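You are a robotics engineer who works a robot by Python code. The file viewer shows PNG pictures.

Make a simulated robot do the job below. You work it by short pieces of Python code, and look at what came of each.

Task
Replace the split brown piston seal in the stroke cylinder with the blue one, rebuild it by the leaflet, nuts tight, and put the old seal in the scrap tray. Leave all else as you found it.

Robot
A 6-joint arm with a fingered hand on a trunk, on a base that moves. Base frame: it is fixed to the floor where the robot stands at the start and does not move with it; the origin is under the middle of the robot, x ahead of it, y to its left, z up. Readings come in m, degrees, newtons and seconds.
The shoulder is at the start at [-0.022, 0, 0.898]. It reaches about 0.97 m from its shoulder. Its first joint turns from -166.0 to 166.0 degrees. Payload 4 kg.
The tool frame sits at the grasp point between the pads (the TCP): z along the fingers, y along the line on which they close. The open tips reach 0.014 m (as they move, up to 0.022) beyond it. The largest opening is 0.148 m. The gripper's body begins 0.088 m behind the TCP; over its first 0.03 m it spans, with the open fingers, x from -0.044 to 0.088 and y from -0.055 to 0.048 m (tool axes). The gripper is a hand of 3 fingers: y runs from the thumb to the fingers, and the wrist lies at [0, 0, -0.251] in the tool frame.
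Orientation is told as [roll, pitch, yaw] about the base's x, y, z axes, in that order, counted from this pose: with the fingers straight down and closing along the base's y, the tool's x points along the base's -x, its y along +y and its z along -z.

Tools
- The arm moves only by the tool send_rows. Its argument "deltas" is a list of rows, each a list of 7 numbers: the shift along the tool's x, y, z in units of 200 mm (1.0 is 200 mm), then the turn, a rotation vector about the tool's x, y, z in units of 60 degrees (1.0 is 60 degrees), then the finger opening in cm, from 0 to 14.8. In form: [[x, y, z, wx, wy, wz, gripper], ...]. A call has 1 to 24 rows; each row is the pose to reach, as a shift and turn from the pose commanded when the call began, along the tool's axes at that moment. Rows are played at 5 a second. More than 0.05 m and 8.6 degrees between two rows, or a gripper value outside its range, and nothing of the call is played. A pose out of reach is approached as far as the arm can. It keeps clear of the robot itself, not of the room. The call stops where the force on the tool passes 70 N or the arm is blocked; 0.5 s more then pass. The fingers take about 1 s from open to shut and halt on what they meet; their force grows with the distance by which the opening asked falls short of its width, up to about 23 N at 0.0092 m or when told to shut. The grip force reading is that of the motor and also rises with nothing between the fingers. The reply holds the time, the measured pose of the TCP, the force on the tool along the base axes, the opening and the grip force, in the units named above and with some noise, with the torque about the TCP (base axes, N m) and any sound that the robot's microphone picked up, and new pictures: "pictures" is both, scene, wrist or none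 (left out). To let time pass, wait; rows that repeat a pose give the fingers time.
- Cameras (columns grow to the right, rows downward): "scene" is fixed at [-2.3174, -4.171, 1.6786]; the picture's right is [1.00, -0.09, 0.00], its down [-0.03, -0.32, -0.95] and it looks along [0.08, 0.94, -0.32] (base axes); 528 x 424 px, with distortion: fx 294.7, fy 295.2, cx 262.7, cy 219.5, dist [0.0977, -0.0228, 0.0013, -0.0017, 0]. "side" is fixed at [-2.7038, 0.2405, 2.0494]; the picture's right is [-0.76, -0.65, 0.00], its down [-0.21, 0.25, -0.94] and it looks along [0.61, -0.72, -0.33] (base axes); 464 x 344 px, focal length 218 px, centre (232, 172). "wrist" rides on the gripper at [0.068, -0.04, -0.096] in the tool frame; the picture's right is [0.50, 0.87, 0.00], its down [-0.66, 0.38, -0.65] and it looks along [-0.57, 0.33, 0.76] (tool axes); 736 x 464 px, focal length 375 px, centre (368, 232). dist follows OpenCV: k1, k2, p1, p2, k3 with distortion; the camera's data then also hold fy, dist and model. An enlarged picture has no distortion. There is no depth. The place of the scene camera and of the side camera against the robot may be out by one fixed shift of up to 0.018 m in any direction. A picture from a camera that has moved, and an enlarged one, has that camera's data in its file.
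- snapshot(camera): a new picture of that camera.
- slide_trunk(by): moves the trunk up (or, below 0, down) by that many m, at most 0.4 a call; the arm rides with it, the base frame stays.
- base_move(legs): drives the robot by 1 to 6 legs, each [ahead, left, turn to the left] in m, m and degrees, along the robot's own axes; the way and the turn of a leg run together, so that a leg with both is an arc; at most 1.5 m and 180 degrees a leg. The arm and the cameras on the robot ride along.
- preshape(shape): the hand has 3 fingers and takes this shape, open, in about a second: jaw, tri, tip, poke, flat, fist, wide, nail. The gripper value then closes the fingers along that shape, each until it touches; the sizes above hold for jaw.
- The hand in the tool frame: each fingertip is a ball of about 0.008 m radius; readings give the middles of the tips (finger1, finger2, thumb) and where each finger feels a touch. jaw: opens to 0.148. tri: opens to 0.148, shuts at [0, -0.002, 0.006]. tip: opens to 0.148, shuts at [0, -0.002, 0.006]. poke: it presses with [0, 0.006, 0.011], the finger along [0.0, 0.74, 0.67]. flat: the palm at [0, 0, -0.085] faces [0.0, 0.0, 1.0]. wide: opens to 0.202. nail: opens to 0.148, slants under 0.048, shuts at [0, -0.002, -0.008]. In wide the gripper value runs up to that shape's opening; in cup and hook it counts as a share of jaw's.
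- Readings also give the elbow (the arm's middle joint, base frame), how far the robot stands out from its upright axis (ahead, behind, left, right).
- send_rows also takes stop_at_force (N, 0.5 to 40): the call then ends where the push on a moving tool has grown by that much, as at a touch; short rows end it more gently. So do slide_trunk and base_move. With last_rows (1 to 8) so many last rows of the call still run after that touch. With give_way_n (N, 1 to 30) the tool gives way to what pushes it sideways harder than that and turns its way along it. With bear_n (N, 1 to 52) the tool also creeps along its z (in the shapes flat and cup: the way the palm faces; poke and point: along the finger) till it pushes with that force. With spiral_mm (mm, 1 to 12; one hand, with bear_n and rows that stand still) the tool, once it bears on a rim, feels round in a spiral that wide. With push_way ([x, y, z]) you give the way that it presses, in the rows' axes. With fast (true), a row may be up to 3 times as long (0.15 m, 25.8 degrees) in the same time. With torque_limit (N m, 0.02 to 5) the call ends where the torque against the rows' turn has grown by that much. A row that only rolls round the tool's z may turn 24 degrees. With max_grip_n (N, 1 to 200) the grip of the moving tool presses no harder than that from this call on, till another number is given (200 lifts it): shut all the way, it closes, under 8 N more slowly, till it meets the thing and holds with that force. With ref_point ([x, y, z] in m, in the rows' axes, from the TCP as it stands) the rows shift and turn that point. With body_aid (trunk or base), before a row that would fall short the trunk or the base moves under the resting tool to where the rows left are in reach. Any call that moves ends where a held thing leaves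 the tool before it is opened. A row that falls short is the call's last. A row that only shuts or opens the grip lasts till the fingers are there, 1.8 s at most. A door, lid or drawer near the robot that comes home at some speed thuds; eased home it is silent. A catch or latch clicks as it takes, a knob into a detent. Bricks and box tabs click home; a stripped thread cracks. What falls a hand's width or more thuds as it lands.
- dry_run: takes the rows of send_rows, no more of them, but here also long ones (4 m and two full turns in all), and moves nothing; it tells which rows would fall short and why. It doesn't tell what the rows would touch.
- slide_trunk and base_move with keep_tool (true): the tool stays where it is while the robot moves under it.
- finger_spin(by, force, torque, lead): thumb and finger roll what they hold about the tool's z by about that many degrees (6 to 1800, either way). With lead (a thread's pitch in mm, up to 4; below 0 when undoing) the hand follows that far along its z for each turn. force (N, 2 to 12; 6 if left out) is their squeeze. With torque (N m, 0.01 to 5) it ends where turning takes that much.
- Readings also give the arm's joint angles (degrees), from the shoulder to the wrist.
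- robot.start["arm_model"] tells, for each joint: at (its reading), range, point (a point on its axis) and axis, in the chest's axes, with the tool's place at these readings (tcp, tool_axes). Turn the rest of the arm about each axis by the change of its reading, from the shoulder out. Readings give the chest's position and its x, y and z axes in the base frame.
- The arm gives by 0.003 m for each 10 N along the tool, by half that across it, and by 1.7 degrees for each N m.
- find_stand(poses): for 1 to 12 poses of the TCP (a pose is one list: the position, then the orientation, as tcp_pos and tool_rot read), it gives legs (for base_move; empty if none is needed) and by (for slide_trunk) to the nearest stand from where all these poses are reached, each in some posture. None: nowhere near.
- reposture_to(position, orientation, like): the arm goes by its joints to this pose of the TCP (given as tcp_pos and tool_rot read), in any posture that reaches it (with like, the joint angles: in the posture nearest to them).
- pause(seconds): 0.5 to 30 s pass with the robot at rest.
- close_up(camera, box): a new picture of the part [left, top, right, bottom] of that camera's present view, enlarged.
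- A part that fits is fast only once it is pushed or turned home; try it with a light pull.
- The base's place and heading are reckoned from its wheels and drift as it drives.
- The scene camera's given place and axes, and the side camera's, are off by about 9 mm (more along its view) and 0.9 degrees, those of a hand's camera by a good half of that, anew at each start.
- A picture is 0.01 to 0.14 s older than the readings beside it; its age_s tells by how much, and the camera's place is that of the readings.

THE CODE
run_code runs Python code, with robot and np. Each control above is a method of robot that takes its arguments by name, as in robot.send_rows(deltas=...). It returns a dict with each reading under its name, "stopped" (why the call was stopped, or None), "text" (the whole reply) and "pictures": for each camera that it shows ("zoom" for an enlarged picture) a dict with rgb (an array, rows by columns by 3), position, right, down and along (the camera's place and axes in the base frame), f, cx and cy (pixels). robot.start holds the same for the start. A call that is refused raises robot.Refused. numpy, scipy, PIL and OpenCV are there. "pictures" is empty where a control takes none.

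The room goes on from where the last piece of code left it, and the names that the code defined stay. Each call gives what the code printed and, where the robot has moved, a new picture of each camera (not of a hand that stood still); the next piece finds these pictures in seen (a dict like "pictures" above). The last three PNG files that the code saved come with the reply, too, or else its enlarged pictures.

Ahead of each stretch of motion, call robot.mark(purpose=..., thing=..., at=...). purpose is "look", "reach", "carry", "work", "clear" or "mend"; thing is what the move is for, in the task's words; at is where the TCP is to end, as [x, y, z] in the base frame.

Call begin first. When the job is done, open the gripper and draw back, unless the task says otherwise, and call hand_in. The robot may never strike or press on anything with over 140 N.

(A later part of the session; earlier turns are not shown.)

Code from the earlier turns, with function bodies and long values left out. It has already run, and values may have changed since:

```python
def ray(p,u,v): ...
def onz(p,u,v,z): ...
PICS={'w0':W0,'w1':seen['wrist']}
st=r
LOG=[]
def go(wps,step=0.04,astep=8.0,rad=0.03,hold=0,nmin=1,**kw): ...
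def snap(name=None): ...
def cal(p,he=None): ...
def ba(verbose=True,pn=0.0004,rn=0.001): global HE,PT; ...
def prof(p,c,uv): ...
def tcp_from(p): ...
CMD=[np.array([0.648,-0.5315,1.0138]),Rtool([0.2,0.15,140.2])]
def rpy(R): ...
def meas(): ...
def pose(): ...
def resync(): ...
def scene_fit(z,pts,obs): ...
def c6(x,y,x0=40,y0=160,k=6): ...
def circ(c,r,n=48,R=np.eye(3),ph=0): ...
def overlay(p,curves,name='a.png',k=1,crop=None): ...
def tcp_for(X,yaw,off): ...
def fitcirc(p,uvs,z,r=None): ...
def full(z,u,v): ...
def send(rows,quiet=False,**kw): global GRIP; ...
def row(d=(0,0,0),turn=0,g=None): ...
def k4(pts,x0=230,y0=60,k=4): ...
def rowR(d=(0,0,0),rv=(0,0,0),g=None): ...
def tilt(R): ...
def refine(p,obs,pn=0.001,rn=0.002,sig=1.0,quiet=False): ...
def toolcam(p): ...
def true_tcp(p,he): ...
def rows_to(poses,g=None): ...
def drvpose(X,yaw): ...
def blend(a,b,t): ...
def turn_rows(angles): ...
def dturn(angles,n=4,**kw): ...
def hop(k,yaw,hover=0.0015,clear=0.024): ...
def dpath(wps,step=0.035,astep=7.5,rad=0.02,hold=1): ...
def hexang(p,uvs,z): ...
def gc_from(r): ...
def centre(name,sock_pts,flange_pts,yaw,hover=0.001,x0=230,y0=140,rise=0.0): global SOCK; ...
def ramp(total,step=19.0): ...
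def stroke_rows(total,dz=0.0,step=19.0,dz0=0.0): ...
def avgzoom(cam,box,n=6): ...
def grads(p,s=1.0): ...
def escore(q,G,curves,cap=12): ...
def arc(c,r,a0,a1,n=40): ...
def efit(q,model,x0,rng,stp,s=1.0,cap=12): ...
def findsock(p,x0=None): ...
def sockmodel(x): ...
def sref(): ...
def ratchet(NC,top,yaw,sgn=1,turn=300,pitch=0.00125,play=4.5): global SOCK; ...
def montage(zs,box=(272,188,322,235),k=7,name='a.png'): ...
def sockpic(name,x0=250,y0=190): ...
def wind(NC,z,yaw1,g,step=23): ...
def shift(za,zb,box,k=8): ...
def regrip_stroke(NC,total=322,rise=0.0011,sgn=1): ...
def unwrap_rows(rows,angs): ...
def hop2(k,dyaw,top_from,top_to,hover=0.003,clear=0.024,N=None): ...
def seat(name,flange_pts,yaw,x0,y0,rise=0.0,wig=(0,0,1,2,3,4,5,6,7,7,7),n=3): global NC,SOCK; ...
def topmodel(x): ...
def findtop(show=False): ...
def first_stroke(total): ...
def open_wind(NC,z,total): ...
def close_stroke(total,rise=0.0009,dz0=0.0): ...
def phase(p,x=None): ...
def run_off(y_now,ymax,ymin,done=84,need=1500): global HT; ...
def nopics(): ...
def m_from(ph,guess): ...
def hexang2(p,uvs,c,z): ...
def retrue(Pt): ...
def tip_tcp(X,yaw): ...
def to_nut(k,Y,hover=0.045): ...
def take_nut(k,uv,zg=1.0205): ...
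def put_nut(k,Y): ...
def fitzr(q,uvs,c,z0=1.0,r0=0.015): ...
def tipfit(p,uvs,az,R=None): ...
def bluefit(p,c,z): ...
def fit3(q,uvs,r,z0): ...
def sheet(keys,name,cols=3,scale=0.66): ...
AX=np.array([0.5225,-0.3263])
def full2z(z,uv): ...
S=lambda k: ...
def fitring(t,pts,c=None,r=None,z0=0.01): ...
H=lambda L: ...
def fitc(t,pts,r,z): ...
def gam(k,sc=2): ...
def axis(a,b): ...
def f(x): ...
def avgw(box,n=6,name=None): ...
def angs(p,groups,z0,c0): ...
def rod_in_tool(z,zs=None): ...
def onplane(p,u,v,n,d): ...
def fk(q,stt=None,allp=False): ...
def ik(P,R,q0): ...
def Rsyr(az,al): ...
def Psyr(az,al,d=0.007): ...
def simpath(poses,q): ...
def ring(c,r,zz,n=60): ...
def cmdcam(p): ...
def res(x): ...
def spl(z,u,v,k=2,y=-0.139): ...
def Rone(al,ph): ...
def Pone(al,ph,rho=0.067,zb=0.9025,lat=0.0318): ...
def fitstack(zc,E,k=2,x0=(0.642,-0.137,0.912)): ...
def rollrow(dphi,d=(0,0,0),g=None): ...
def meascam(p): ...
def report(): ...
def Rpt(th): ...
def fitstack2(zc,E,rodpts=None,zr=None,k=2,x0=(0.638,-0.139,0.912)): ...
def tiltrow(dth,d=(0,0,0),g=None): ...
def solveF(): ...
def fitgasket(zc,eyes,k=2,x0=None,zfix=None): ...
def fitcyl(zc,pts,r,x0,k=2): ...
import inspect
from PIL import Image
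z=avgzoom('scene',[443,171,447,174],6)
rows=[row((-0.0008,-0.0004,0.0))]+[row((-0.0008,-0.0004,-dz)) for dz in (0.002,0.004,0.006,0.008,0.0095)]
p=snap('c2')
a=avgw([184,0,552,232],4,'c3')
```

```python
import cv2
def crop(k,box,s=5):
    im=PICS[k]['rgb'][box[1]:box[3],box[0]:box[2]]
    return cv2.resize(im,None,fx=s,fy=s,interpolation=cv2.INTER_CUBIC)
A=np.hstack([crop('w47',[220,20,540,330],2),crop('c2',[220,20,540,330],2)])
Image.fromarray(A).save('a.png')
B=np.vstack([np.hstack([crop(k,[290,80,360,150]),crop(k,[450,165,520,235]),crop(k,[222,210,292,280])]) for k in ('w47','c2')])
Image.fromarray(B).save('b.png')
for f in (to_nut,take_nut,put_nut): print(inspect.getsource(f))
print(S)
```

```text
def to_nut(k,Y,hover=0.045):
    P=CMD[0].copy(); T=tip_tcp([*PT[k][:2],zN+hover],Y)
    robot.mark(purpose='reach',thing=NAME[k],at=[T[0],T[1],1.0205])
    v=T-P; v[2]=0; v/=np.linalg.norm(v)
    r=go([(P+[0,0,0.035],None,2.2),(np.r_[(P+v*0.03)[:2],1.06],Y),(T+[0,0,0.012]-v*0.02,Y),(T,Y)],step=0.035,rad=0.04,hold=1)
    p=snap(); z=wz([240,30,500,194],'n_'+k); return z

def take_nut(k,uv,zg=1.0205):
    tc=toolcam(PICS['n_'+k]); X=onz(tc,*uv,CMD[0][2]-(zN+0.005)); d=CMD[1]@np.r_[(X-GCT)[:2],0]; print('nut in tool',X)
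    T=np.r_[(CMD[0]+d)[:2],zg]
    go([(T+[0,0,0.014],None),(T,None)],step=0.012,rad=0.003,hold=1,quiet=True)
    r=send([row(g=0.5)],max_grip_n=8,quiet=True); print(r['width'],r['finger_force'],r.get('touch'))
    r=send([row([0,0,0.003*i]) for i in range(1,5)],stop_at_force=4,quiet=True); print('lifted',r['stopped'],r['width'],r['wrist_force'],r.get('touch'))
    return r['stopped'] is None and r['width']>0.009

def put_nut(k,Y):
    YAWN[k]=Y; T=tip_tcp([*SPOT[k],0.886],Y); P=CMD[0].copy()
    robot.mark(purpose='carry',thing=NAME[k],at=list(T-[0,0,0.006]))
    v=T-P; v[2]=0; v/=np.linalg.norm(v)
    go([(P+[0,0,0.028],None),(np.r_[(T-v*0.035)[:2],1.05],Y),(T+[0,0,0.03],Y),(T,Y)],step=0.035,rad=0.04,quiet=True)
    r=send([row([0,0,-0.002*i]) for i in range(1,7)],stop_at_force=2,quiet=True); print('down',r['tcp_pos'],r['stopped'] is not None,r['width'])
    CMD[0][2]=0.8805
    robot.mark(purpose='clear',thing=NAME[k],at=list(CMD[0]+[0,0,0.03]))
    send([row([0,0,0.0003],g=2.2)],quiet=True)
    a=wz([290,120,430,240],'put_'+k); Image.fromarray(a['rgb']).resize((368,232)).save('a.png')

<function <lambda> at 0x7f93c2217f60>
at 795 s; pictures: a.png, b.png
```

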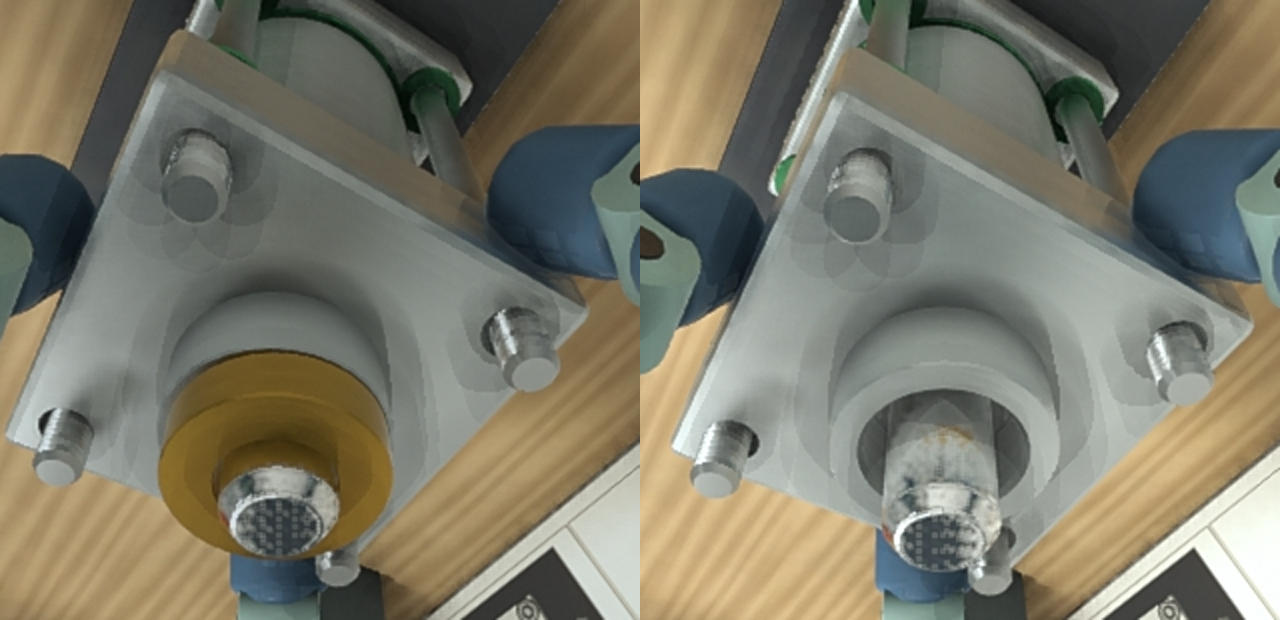

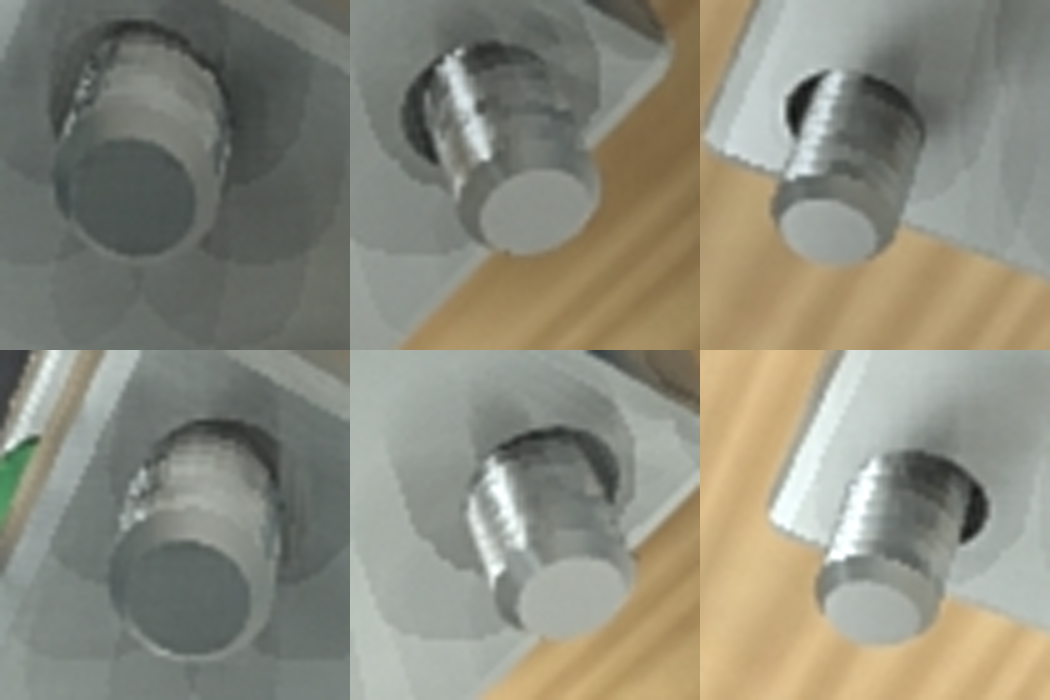

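```python
robot.mark(purpose='carry',thing='cap',at=[0.5200,-0.3272,0.9942])
r=send([row((-0.0009,-0.0007,0.0010))],quiet=True); print(r['tcp_pos'],r['wrist_force'])
robot.mark(purpose='clear',thing='cap',at=[0.52,-0.327,1.05])
r=send([row((0,0,0.0005),g=9.8)],max_grip_n=200,quiet=True); print(r['tcp_pos'],r['wrist_force'],r['width'])
a=avgw([184,0,552,232],3,'c4'); Image.fromarray(a['rgb']).save('b.png')
robot.mark(purpose='reach',thing='brass bush',at=[0.5311,-0.0657,0.897])
P=CMD[0].copy(); B=np.array([0.5311,-0.0657,0.935])
r=go([(P+[0,0,0.066],None,9.8),([0.524,-0.25,1.06],-91.5,7.0),([0.5311,-0.09,0.99],-91.5,4.6),(B,-91.5,4.6)],step=0.035,rad=0.04,hold=1)
p=snap('c5'); 
a=avgw([260,60,470,192],3,'c6'); Image.fromarray(a['rgb']).save('c.png')
```

```text
[0.5208, -0.3253, 0.9947] [-1.2, -0.1, 2.4]
[0.5194, -0.3259, 0.9934] [-0.1, -0.1, -0.6] 0.0999
time_s=799.7 tcp_pos=[0.5304, -0.066, 0.9335] tool_rot=[0.1, 0.2, -91.2] wrist_force=[0.0, 0.2, 0.2] wrist_torque=[0.0, 0.02, -0.03] width=0.0455 finger_force=0.1 joint angles=[-27.8, 20.4, 0.0, 108.7, -6.0, 43.1, 33.3]
   >> joints allow a turn about the tool's z of: [140.0, -200.0]
   cmd [ 0.5311 -0.0657  0.935 ] [  0.    0.  -91.5] meas-cmd mm [-0.7 -0.3 -1.5]
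at 800 s; pictures: scene, wrist, side, b.png, c.png
```

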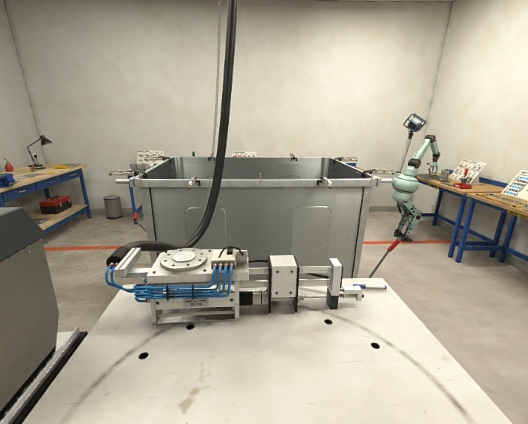

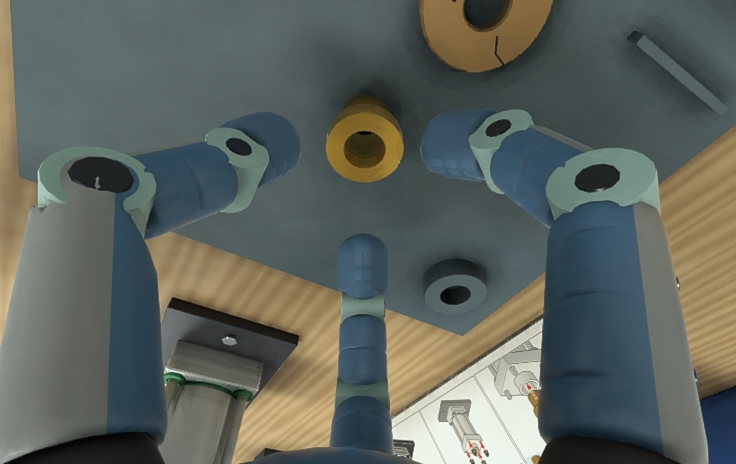

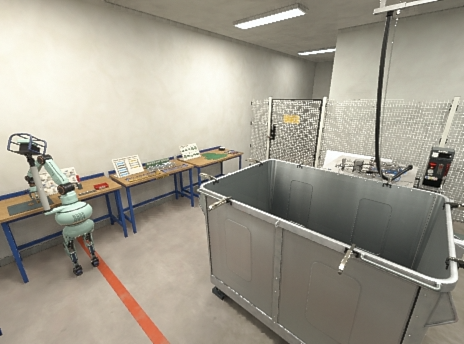

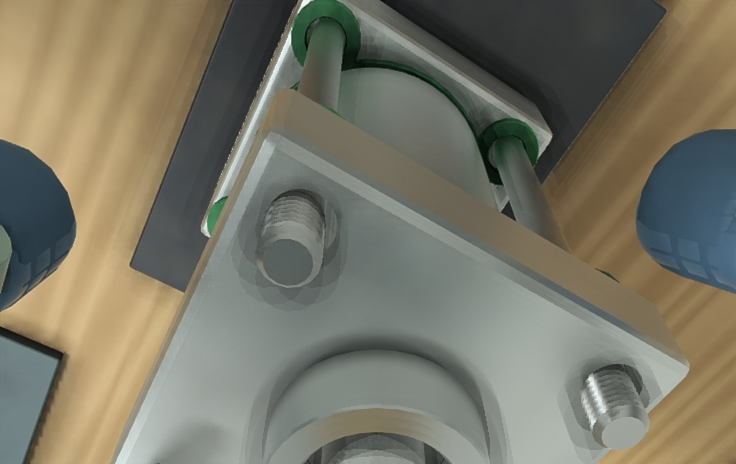

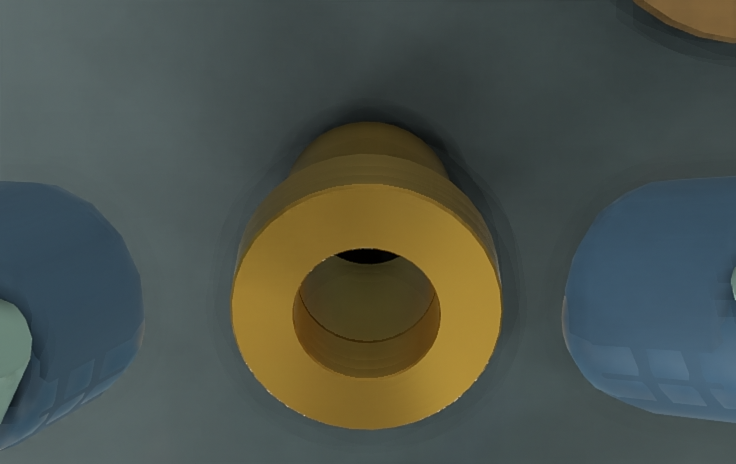

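```python
p=PICS['c6']
uv_out=[(232,308),(366,184),(501,308),(366,430),(270,395),(463,397),(275,215),(458,216)]
uv_in=[(293,313),(440,313),(366,248),(366,378)]
for cam in (meascam(p),cmdcam(p)):
    X=np.array([onz(cam,u,v,0.8934) for u,v in uv_in]); print(X.mean(0), np.linalg.norm(X-X.mean(0),axis=1))
    X=np.array([onz(cam,u,v,0.8934) for u,v in uv_out[:4]]); print(X.mean(0), np.linalg.norm(X-X.mean(0),axis=1))
print(PICS['bush_held']['tcp'],PICS['bush_held'].get('box'),PICS['bush_free']['tcp'])
sheet(['bush_held','bush_free','bush_grip','c45'],'a.png',cols=2,scale=0.8)
```

```text
[ 0.5311 -0.0672  0.8934] [0.0084 0.0085 0.0082 0.0085]
[ 0.531  -0.0669  0.8934] [0.0154 0.0152 0.0155 0.0162]
[ 0.5321 -0.0678  0.8934] [0.0085 0.0086 0.0083 0.0086]
[ 0.532  -0.0675  0.8934] [0.0156 0.0154 0.0157 0.0164]
(array([ 0.535, -0.065,  0.915]), array([[ 0.0262,  0.9997, -0.    ],
       [ 0.9997, -0.0262,  0.    ],
       [-0.    ,  0.    , -1.    ]])) None (array([ 0.535, -0.065,  0.897]), array([[ 0.0262,  0.9997, -0.    ],
       [ 0.9997, -0.0262,  0.    ],
       [-0.    ,  0.    , -1.    ]]))
at 800 s; pictures: a.png
```

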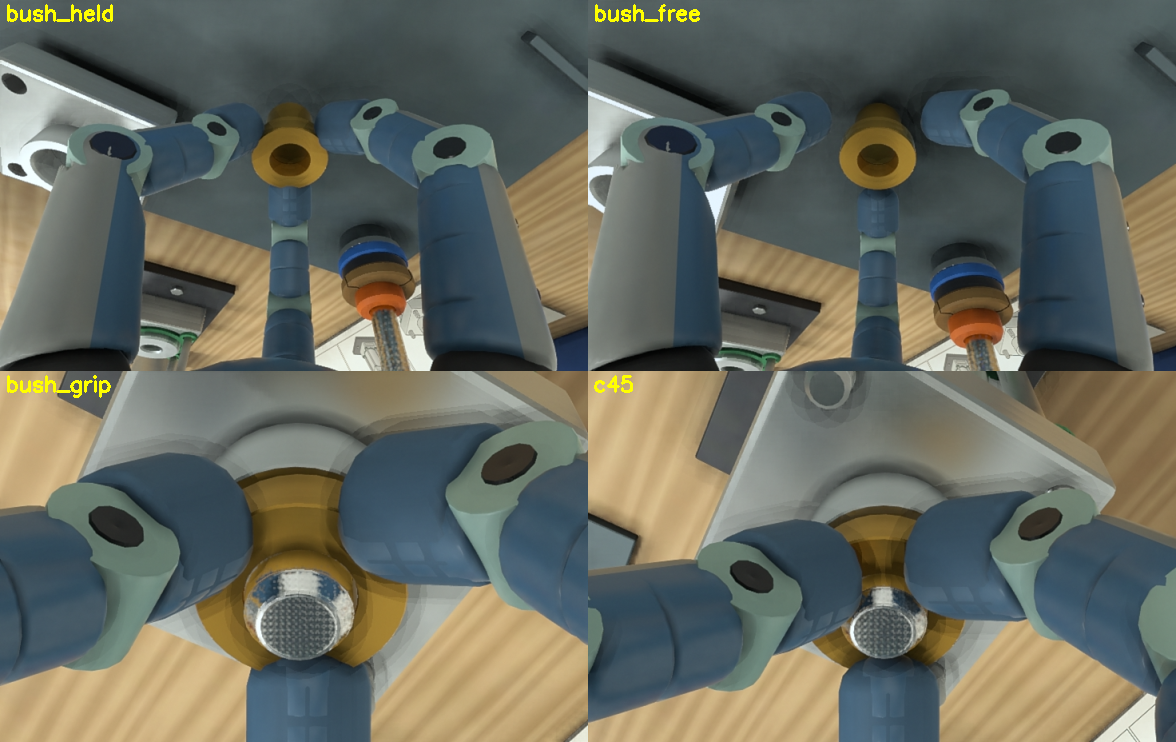

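```python
T=tip_tcp([0.5316,-0.0671,0.8965],-91.5)
r=go([(T+[0,0,0.018],-91.5,4.4),(T,-91.5,4.2)],step=0.02,rad=0.005,hold=1)
r=send([row(g=2.4)],max_grip_n=6)
p=snap('c7'); Image.fromarray(p['rgb']).save('a.png')
ZB=st['tcp_pos'][2]
```

```text
time_s=800.5 tcp_pos=[0.5316, -0.0651, 0.8962] tool_rot=[0.0, 0.1, -91.2] wrist_force=[0.4, 1.1, -0.4] wrist_torque=[0.02, 0.01, 0.02] width=0.0423 finger_force=0.2 joint angles=[-27.2, 24.6, 0.0, 109.6, -6.5, 38.2, 33.5]
   >> joints allow a turn about the tool's z of: [140.0, -200.0]
   cmd [ 0.5323 -0.0667  0.8965] [  0.    0.  -91.5] meas-cmd mm [-0.7  1.6 -0.3]
time_s=801.7 tcp_pos=[0.5315, -0.0651, 0.8963] tool_rot=[0.0, 0.2, -91.2] wrist_force=[-1.1, -0.2, 0.5] wrist_torque=[0.0, 0.03, -0.05] width=0.03 finger_force=5.7 joint angles=[-27.3, 24.5, 0.0, 109.6, -6.5, 38.1, 33.6]
   >> mean force: [-0.05, -0.14, -0.13] | touch: [[0.0119, 0.0083, 0.0048], [-0.013, 0.0081, 0.0048], [-0.0016, -0.0165, 0.0052]] | joints allow a turn about the tool's z of: [140.0, -200.0]
   cmd [ 0.5323 -0.0667  0.8965] [  0.    0.  -91.5] meas-cmd mm [-0.8  1.6 -0.2]
at 802 s; pictures: scene, wrist, side, a.png
```

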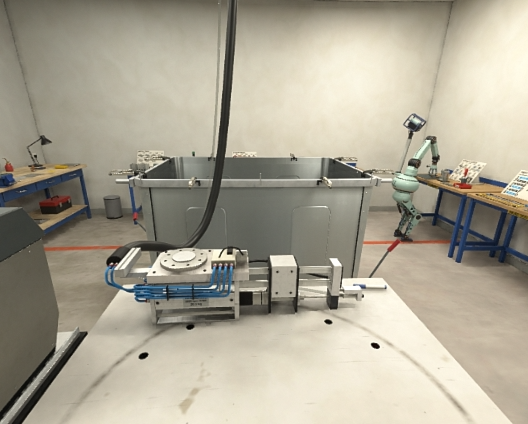

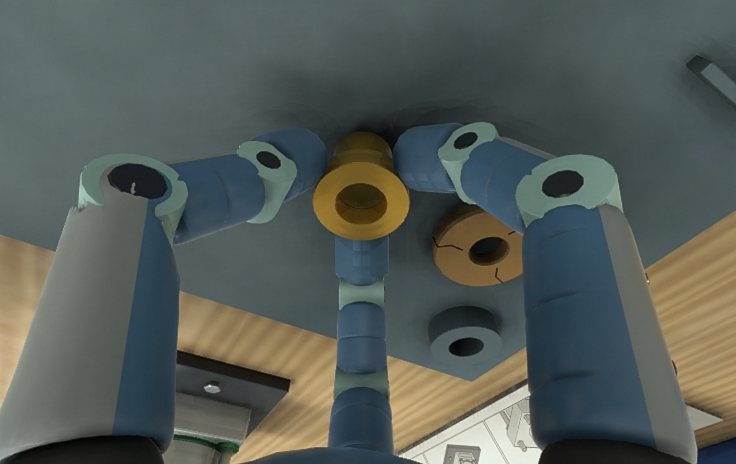

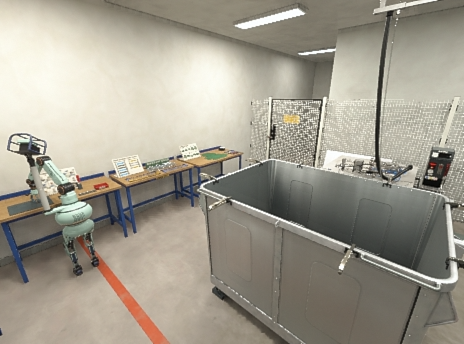

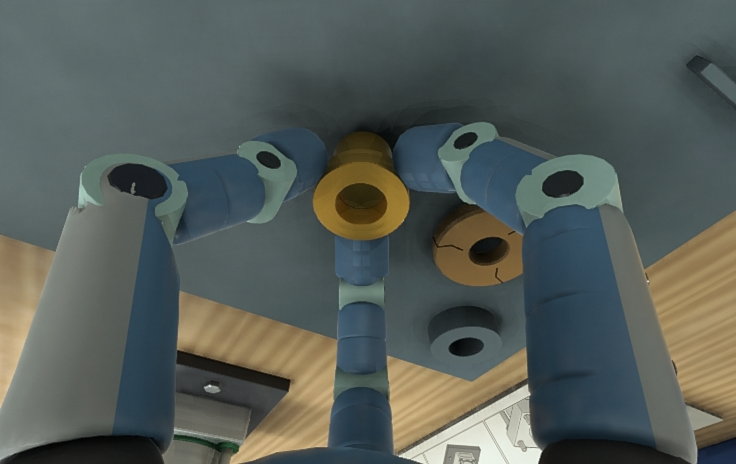

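```python
T=tip_tcp([AX[0],AX[1],1.066],-91.5)
robot.mark(purpose='carry',thing='brass bush',at=[T[0],T[1],1.022])
P=CMD[0].copy()
r=go([(P+[0,0,0.05],None),([0.526,-0.18,1.07],-91.5),(T+[0,0.03,0.012],-91.5),(T,-91.5)],step=0.035,rad=0.04,hold=2)
p=snap('c8'); 
a=avgw([260,90,470,222],4,'c9'); Image.fromarray(a['rgb']).save('a.png')
z=avgzoom('scene',[443,169,447,172],6); Image.fromarray(z['rgb']).save('b.png')
```

```text
time_s=804.6 tcp_pos=[0.5242, -0.3253, 1.0654] tool_rot=[0.0, 0.3, -91.2] wrist_force=[0.4, 0.2, -1.3] wrist_torque=[0.0, -0.02, -0.04] width=0.0292 finger_force=5.7 joint angles=[7.1, 1.3, 0.0, 111.0, 1.4, 59.0, -6.3]
   >> mean force: [0.14, 0.13, -1.39] | touch: [[0.0121, 0.0076, 0.0054], [-0.0139, 0.008, 0.0047], [-0.0013, -0.0151, 0.005]] | joints allow a turn about the tool's z of: [170.0, -160.0]
   cmd [ 0.5232 -0.3259  1.066 ] [  0.    0.  -91.5] meas-cmd mm [ 1.   0.6 -0.6]
at 805 s; pictures: scene, wrist, side, a.png, b.png
```

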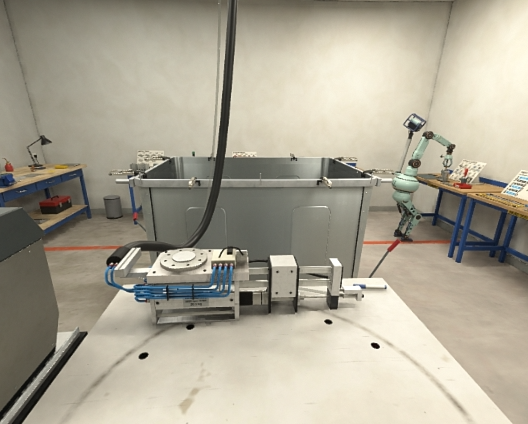

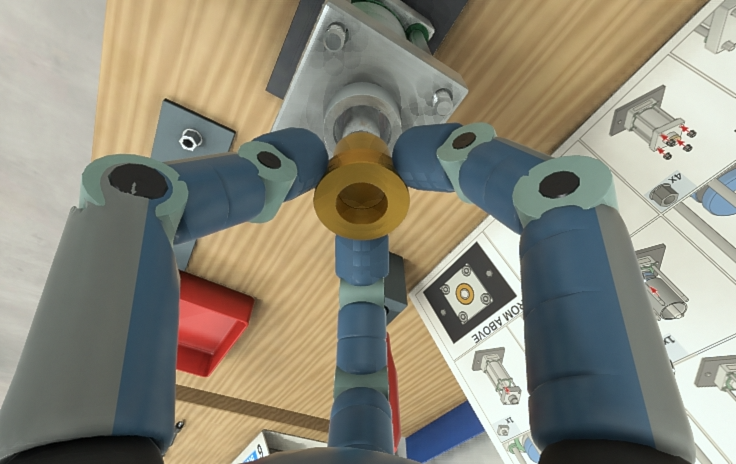

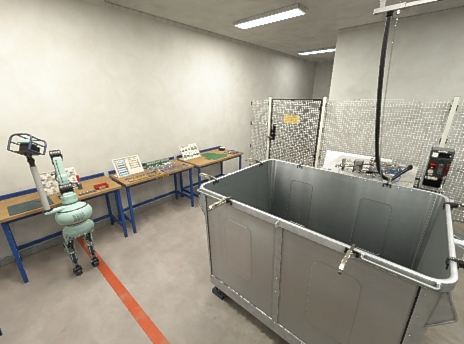

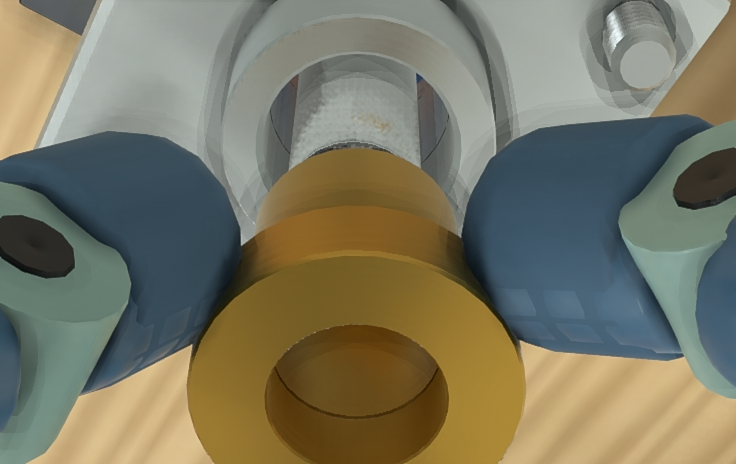

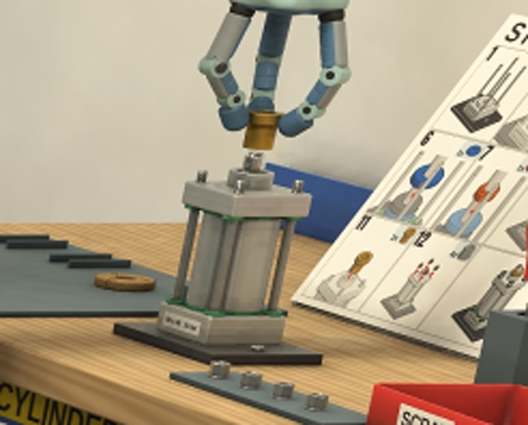

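```python
p=PICS['c9']; tc=toolcam(p)
zt=0.003
b_out=[(187,385),(525,385),(357,256),(240,292),(470,290)]
b_in=[(265,398),(448,398),(357,325),(290,348),(425,349)]
print('bush out',fitcirc(tc,b_out,zt),'in',fitcirc(tc,b_in,zt))
print('bush bottom',fitcirc(tc,[(357,149),(300,163),(415,163),(265,200),(449,200)],0.0308))
zb=st['tcp_pos'][2]-1.0105
print('boss in',fitcirc(tc,[(257,160),(460,160),(358,53),(285,85),(432,85)],zb))
print('boss out',fitcirc(tc,[(223,130),(496,130),(358,17),(260,55),(458,55)],zb))
zr=st['tcp_pos'][2]-1.0244
print('rod sides',onz(tc,290,170,zr),onz(tc,421,170,zr))
print('rod near edge',fitcirc(tc,[(356,141),(313,153),(400,153)],zr,0.008))
```

```text
bush out (array([-0.0016,  0.0002,  0.0159]), 0.000116978038379182) in (array([-0.0015,  0.0002,  0.0086]), 6.562450317493251e-05)
bush bottom (array([-0.0009, -0.0005,  0.0111]), 0.00011518756269181425)
boss in (array([-0.0023, -0.    ,  0.0126]), 0.00018161533510488784)
boss out (array([-0.0021,  0.0001,  0.017 ]), 6.548060493190982e-05)
rod sides [-0.0018 -0.009   0.041 ] [0.0056 0.0039 0.041 ]
rod near edge (array([-0.0018, -0.0003]), 0.00012530218599663898)
at 805 s; pictures: none, as the robot has not moved
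```

```python
d=CMD[1]@np.array([-0.0006,-0.0003,0])
rows=[row(d+[0,0,-dz]) for dz in np.linspace(0.004,0.046,12)]
r=send(rows,stop_at_force=4)
p=snap('c10'); 
a=avgw([260,90,470,282],3,'c11'); Image.fromarray(a['rgb']).save('a.png')
```

```text
time_s=807.6 tcp_pos=[0.5228, -0.3258, 1.0262] tool_rot=[0.1, 0.2, -91.2] wrist_force=[0.1, 0.3, 0.1] wrist_torque=[-0.02, 0.0, 0.0] width=0.0294 finger_force=5.3 joint angles=[7.0, 4.1, 0.0, 114.6, 1.5, 52.5, -6.3]
   >> touch: [[0.0127, 0.0087, 0.0069], [-0.0144, 0.0078, 0.0058], [-0.0019, -0.0148, 0.0055]] | joints allow a turn about the tool's z of: [170.0, -160.0] | stopped in row 12: the force on the tool changed by as much as was asked; the commanded pose now lies on the row's line, as far along as the tool got
   STOPPED stopped in row 12: the force on the tool changed by as much as was asked; the commanded pose now lies on the row's line, as far along as the tool got
   cmd [ 0.5229 -0.3265  1.0261] [  0.    0.  -91.5] meas-cmd mm [-0.1  0.7  0.1]
at 808 s; pictures: scene, wrist, side, a.png
```

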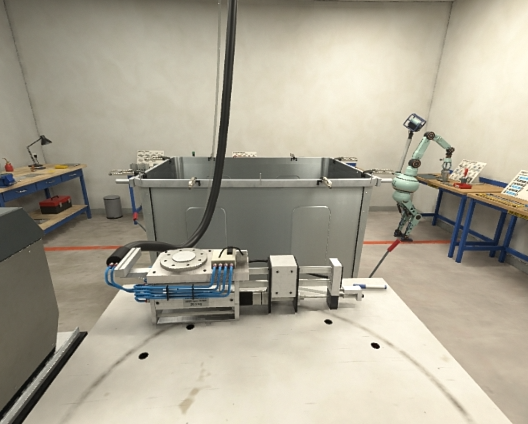

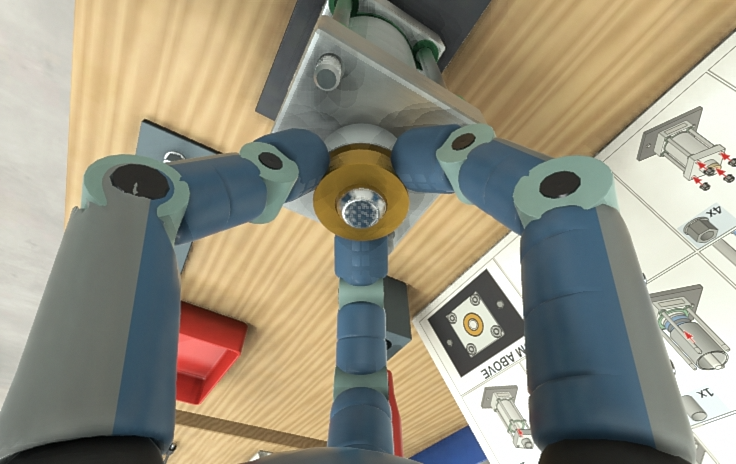

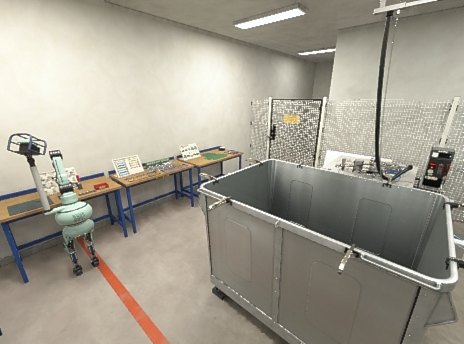

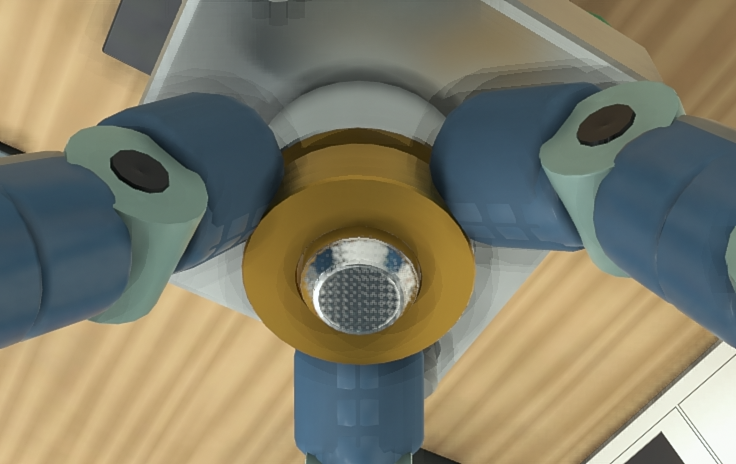

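```python
robot.mark(purpose='work',thing='brass bush',at=[0.5229,-0.3265,1.0215])
rows=[row([0,0,-dz]) for dz in np.linspace(0.001,0.0065,6)]
r=send(rows+[rows[-1]],stop_at_force=7)
p=snap('c12'); 
a=avgw([260,90,470,282],3,'c13'); Image.fromarray(a['rgb']).save('a.png')
```

```text
time_s=809.4 tcp_pos=[0.5233, -0.3261, 1.0244] tool_rot=[0.1, 0.2, -91.2] wrist_force=[-0.4, 0.3, 1.7] wrist_torque=[0.02, -0.02, -0.01] width=0.0295 finger_force=5.9 joint angles=[7.0, 4.2, 0.0, 114.7, 1.5, 52.3, -6.3]
   >> touch: [[0.0131, 0.0079, 0.0059], [-0.0142, 0.0084, 0.0063], [-0.0007, -0.0164, 0.0062]] | joints allow a turn about the tool's z of: [170.0, -160.0] | stopped in row 6: the force on the tool changed by as much as was asked; the commanded pose now lies on the row's line, as far along as the tool got
   STOPPED stopped in row 6: the force on the tool changed by as much as was asked; the commanded pose now lies on the row's line, as far along as the tool got
   cmd [ 0.5229 -0.3265  1.0244] [  0.    0.  -91.5] meas-cmd mm [0.4 0.4 0. ]
at 809 s; pictures: scene, wrist, side, a.png
```

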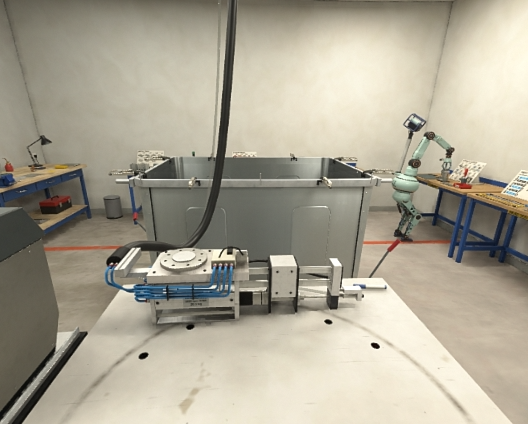

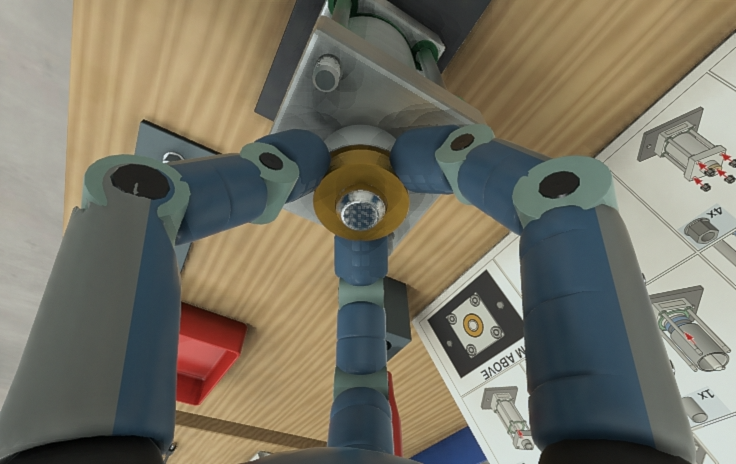

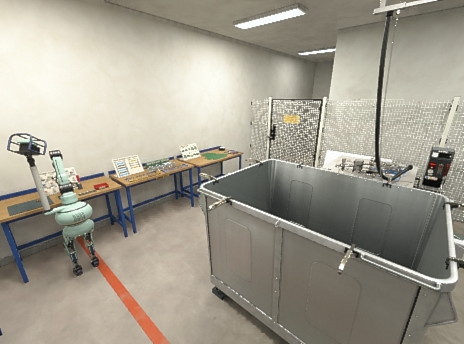

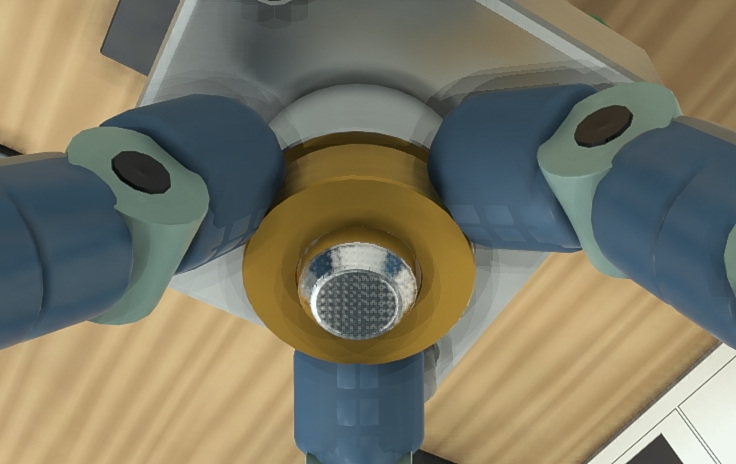

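```python
p=PICS['c13']; tc=toolcam(p)
Z=st['tcp_pos'][2]
def zat(tc,u,v,c,r):
    o,d=ray(tc,u,v)
    # intersect with the cylinder (near side)
    a=d[:2]@d[:2]; b=2*(o[:2]-c)@d[:2]; cc=(o[:2]-c)@(o[:2]-c)-r*r
    t=(-b-np.sqrt(b*b-4*a*cc))/(2*a); return (o+t*d)[2]
fc,e=fitcirc(tc,[(243,268),(475,268),(359,181),(359,364),(275,208),(443,208),(280,335),(440,335)],0.003); print(fc,e)
c=fc[:2]
print('flange top',Z-zat(tc,359,181,c,fc[2]),'flange bottom',Z-zat(tc,359,144,c,fc[2]),'boss top',Z-zat(tc,359,132,c,0.017),'boss foot',Z-zat(tc,359,85,c,0.017))
for k in ('w44','c44','bush_grip','c45','w47'): print(k,PICS[k]['tcp'][0],rpy(PICS[k]['tcp'][1]),PICS[k].get('box'))
Image.fromarray(PICS['c44']['rgb']).save('a.png')
a=avgw([320,130,402,182],6,'c14'); Image.fromarray(a['rgb']).save('b.png')
z=avgzoom('scene',[443,171,447,174],8); Image.fromarray(cv2.resize(z['rgb'][60:260,150:370],None,fx=4,fy=4,interpolation=cv2.INTER_CUBIC)).save('c.png')
```

```text
[-0.0019  0.0002  0.0156] 0.00027584691324119767
flange top 1.0218492936965529 flange bottom 1.012447595943965 boss top 1.0118435401840518 boss foot 0.9977940871298552
w44 [ 0.5233 -0.3262  1.075 ] [  0.    0.  -91.5] None
c44 [ 0.5233 -0.3262  1.075 ] [  0.    0.  -91.5] [240, 40, 490, 198]
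bush_grip [ 0.5232 -0.326   1.0245] [  0.    0.  -91.5] [270, 100, 450, 260]
c45 [ 0.5232 -0.326   1.0323] [  0.    0.  -91.5] [250, 60, 470, 260]
w47 [ 0.5232 -0.326   0.996 ] [  0.    0.  -91.5] None
at 809 s; pictures: a.png, b.png, c.png
```

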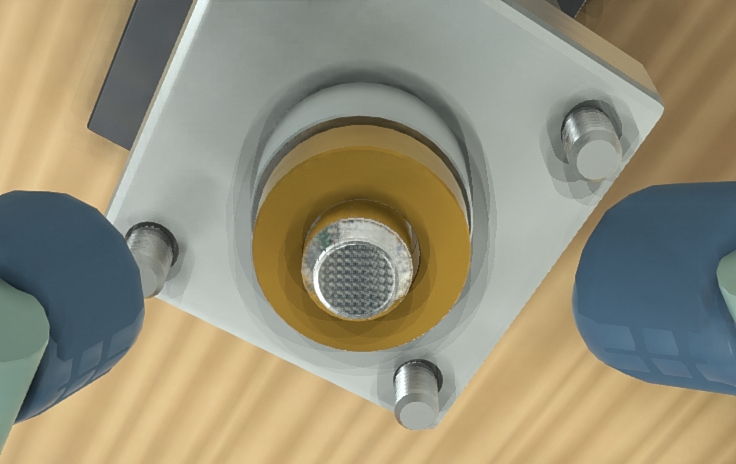

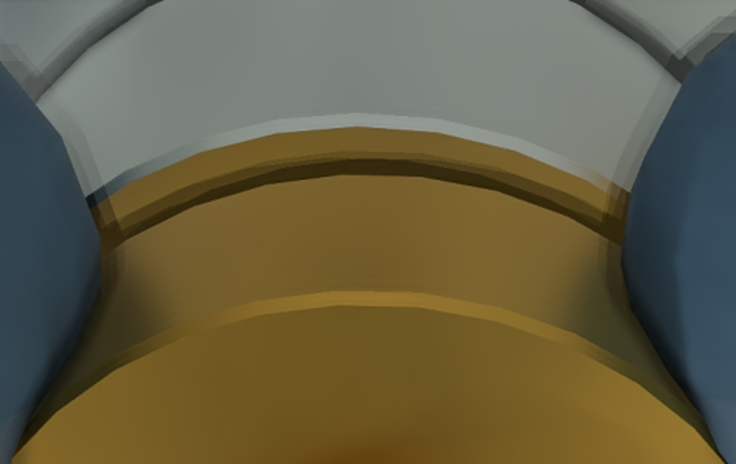

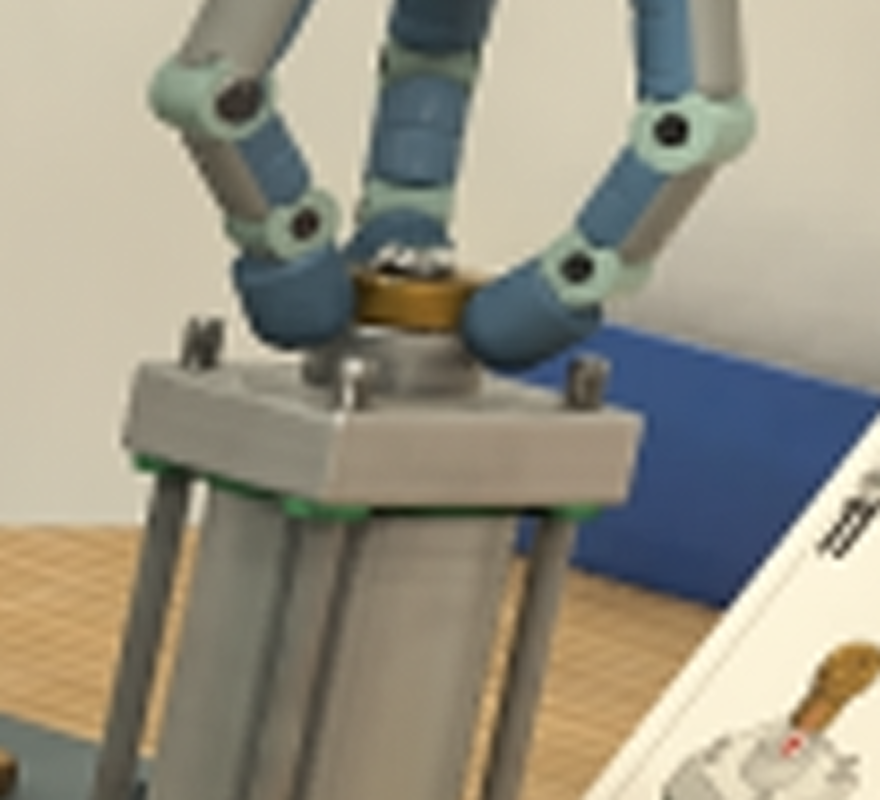

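```python
robot.mark(purpose='clear',thing='brass bush',at=[0.5233,-0.3262,1.06])
r=send([row((0,0,0.0),g=4.6)],max_grip_n=200)
a=avgw([320,130,402,182],4,'c15'); Image.fromarray(a['rgb']).save('a.png')
a=avgw([260,90,470,282],4,'c16'); Image.fromarray(a['rgb']).save('b.png')
```

```text
time_s=810.5 tcp_pos=[0.524, -0.3264, 1.0237] tool_rot=[0.0, 0.2, -91.2] wrist_force=[0.8, -0.3, -0.2] wrist_torque=[-0.01, 0.0, -0.02] width=0.045 finger_force=0.0 joint angles=[7.0, 4.3, 0.0, 114.7, 1.4, 52.2, -6.3]
   >> mean force: [-0.07, 0.04, 1.35] | joints allow a turn about the tool's z of: [170.0, -160.0]
   cmd [ 0.5229 -0.3265  1.0244] [  0.    0.  -91.5] meas-cmd mm [ 1.1  0.1 -0.7]
at 811 s; pictures: scene, wrist, side, a.png, b.png
```

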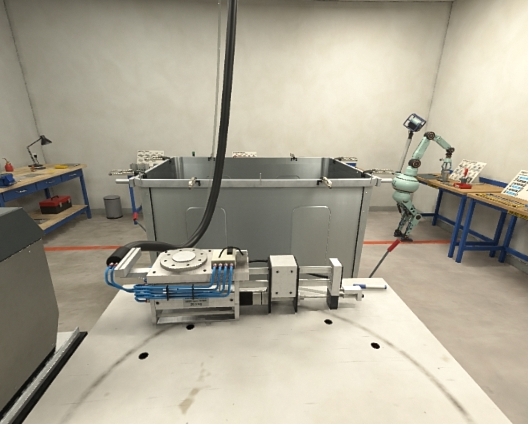

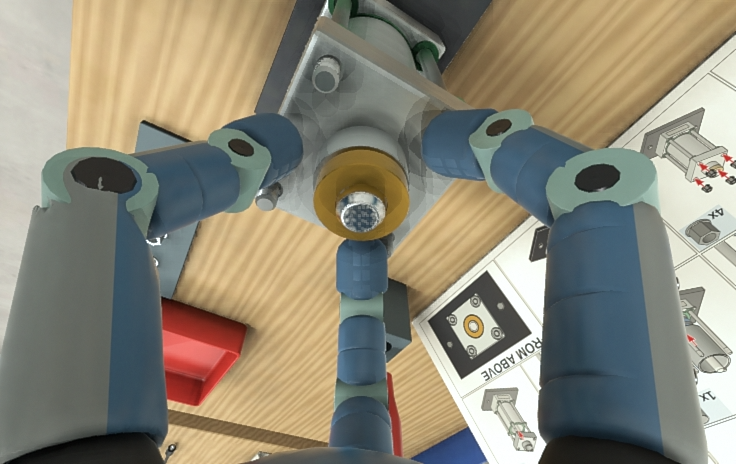

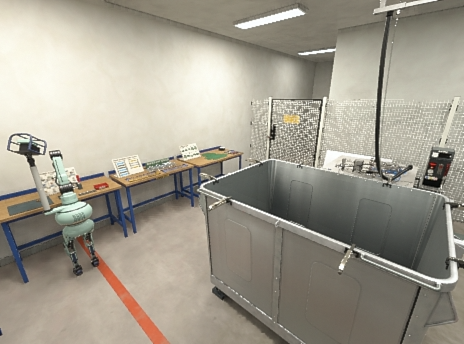

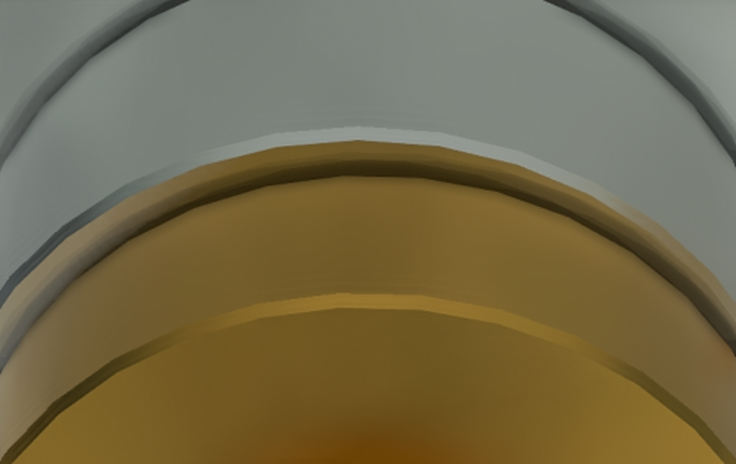

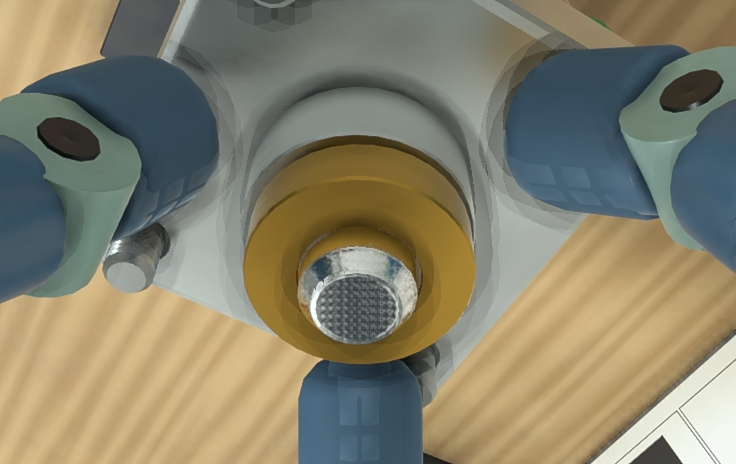

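```python
p0=PICS['bush_grip']; print(p0['f'],p0['cx'],p0['cy'])
a=avgw([270,100,450,260],6,'c17'); print(a['f'],a['cx'],a['cy'])
A=np.hstack([cv2.resize(PICS[k]['rgb'][60:400,220:520],None,fx=2.5,fy=2.5,interpolation=cv2.INTER_CUBIC) for k in ('bush_grip','c17')])
Image.fromarray(A).save('a.png')
for k in ('bush_grip','c17'):
    col=PICS[k]['rgb'][100:190,366:378].mean(1)
    print(k,[int(x) for x in col.sum(1)])
```

```text
1086.8 391.2 382.8
1086.8 391.2 382.8
bush_grip [407, 407, 407, 406, 408, 409, 409, 408, 404, 405, 403, 402, 404, 403, 404, 413, 424, 424, 432, 415, 199, 125, 130, 127, 123, 120, 117, 110, 120, 214, 236, 230, 228, 227, 230, 231, 233, 235, 239, 245, 249, 253, 255, 258, 259, 262, 265, 263, 264, 264, 264, 263, 264, 263, 265, 268, 261, 262, 260, 260, 260, 259, 262, 264, 266, 301, 303, 301, 306, 292, 234, 234, 239, 239, 239, 239, 240, 242, 241, 240, 240, 242, 242, 242, 244, 245, 246, 247, 245, 245]
c17 [392, 391, 390, 389, 390, 390, 392, 392, 393, 393, 392, 390, 390, 390, 391, 391, 392, 393, 394, 391, 389, 388, 388, 388, 388, 389, 389, 391, 417, 423, 420, 428, 406, 208, 136, 136, 130, 125, 121, 117, 114, 112, 106, 108, 175, 209, 205, 206, 209, 211, 213, 218, 223, 229, 235, 240, 244, 247, 248, 249, 251, 253, 255, 257, 258, 255, 254, 253, 252, 253, 254, 255, 257, 258, 251, 251, 251, 251, 251, 252, 254, 255, 271, 294, 294, 296, 300, 249, 229, 233]
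at 811 s; pictures: a.png
```

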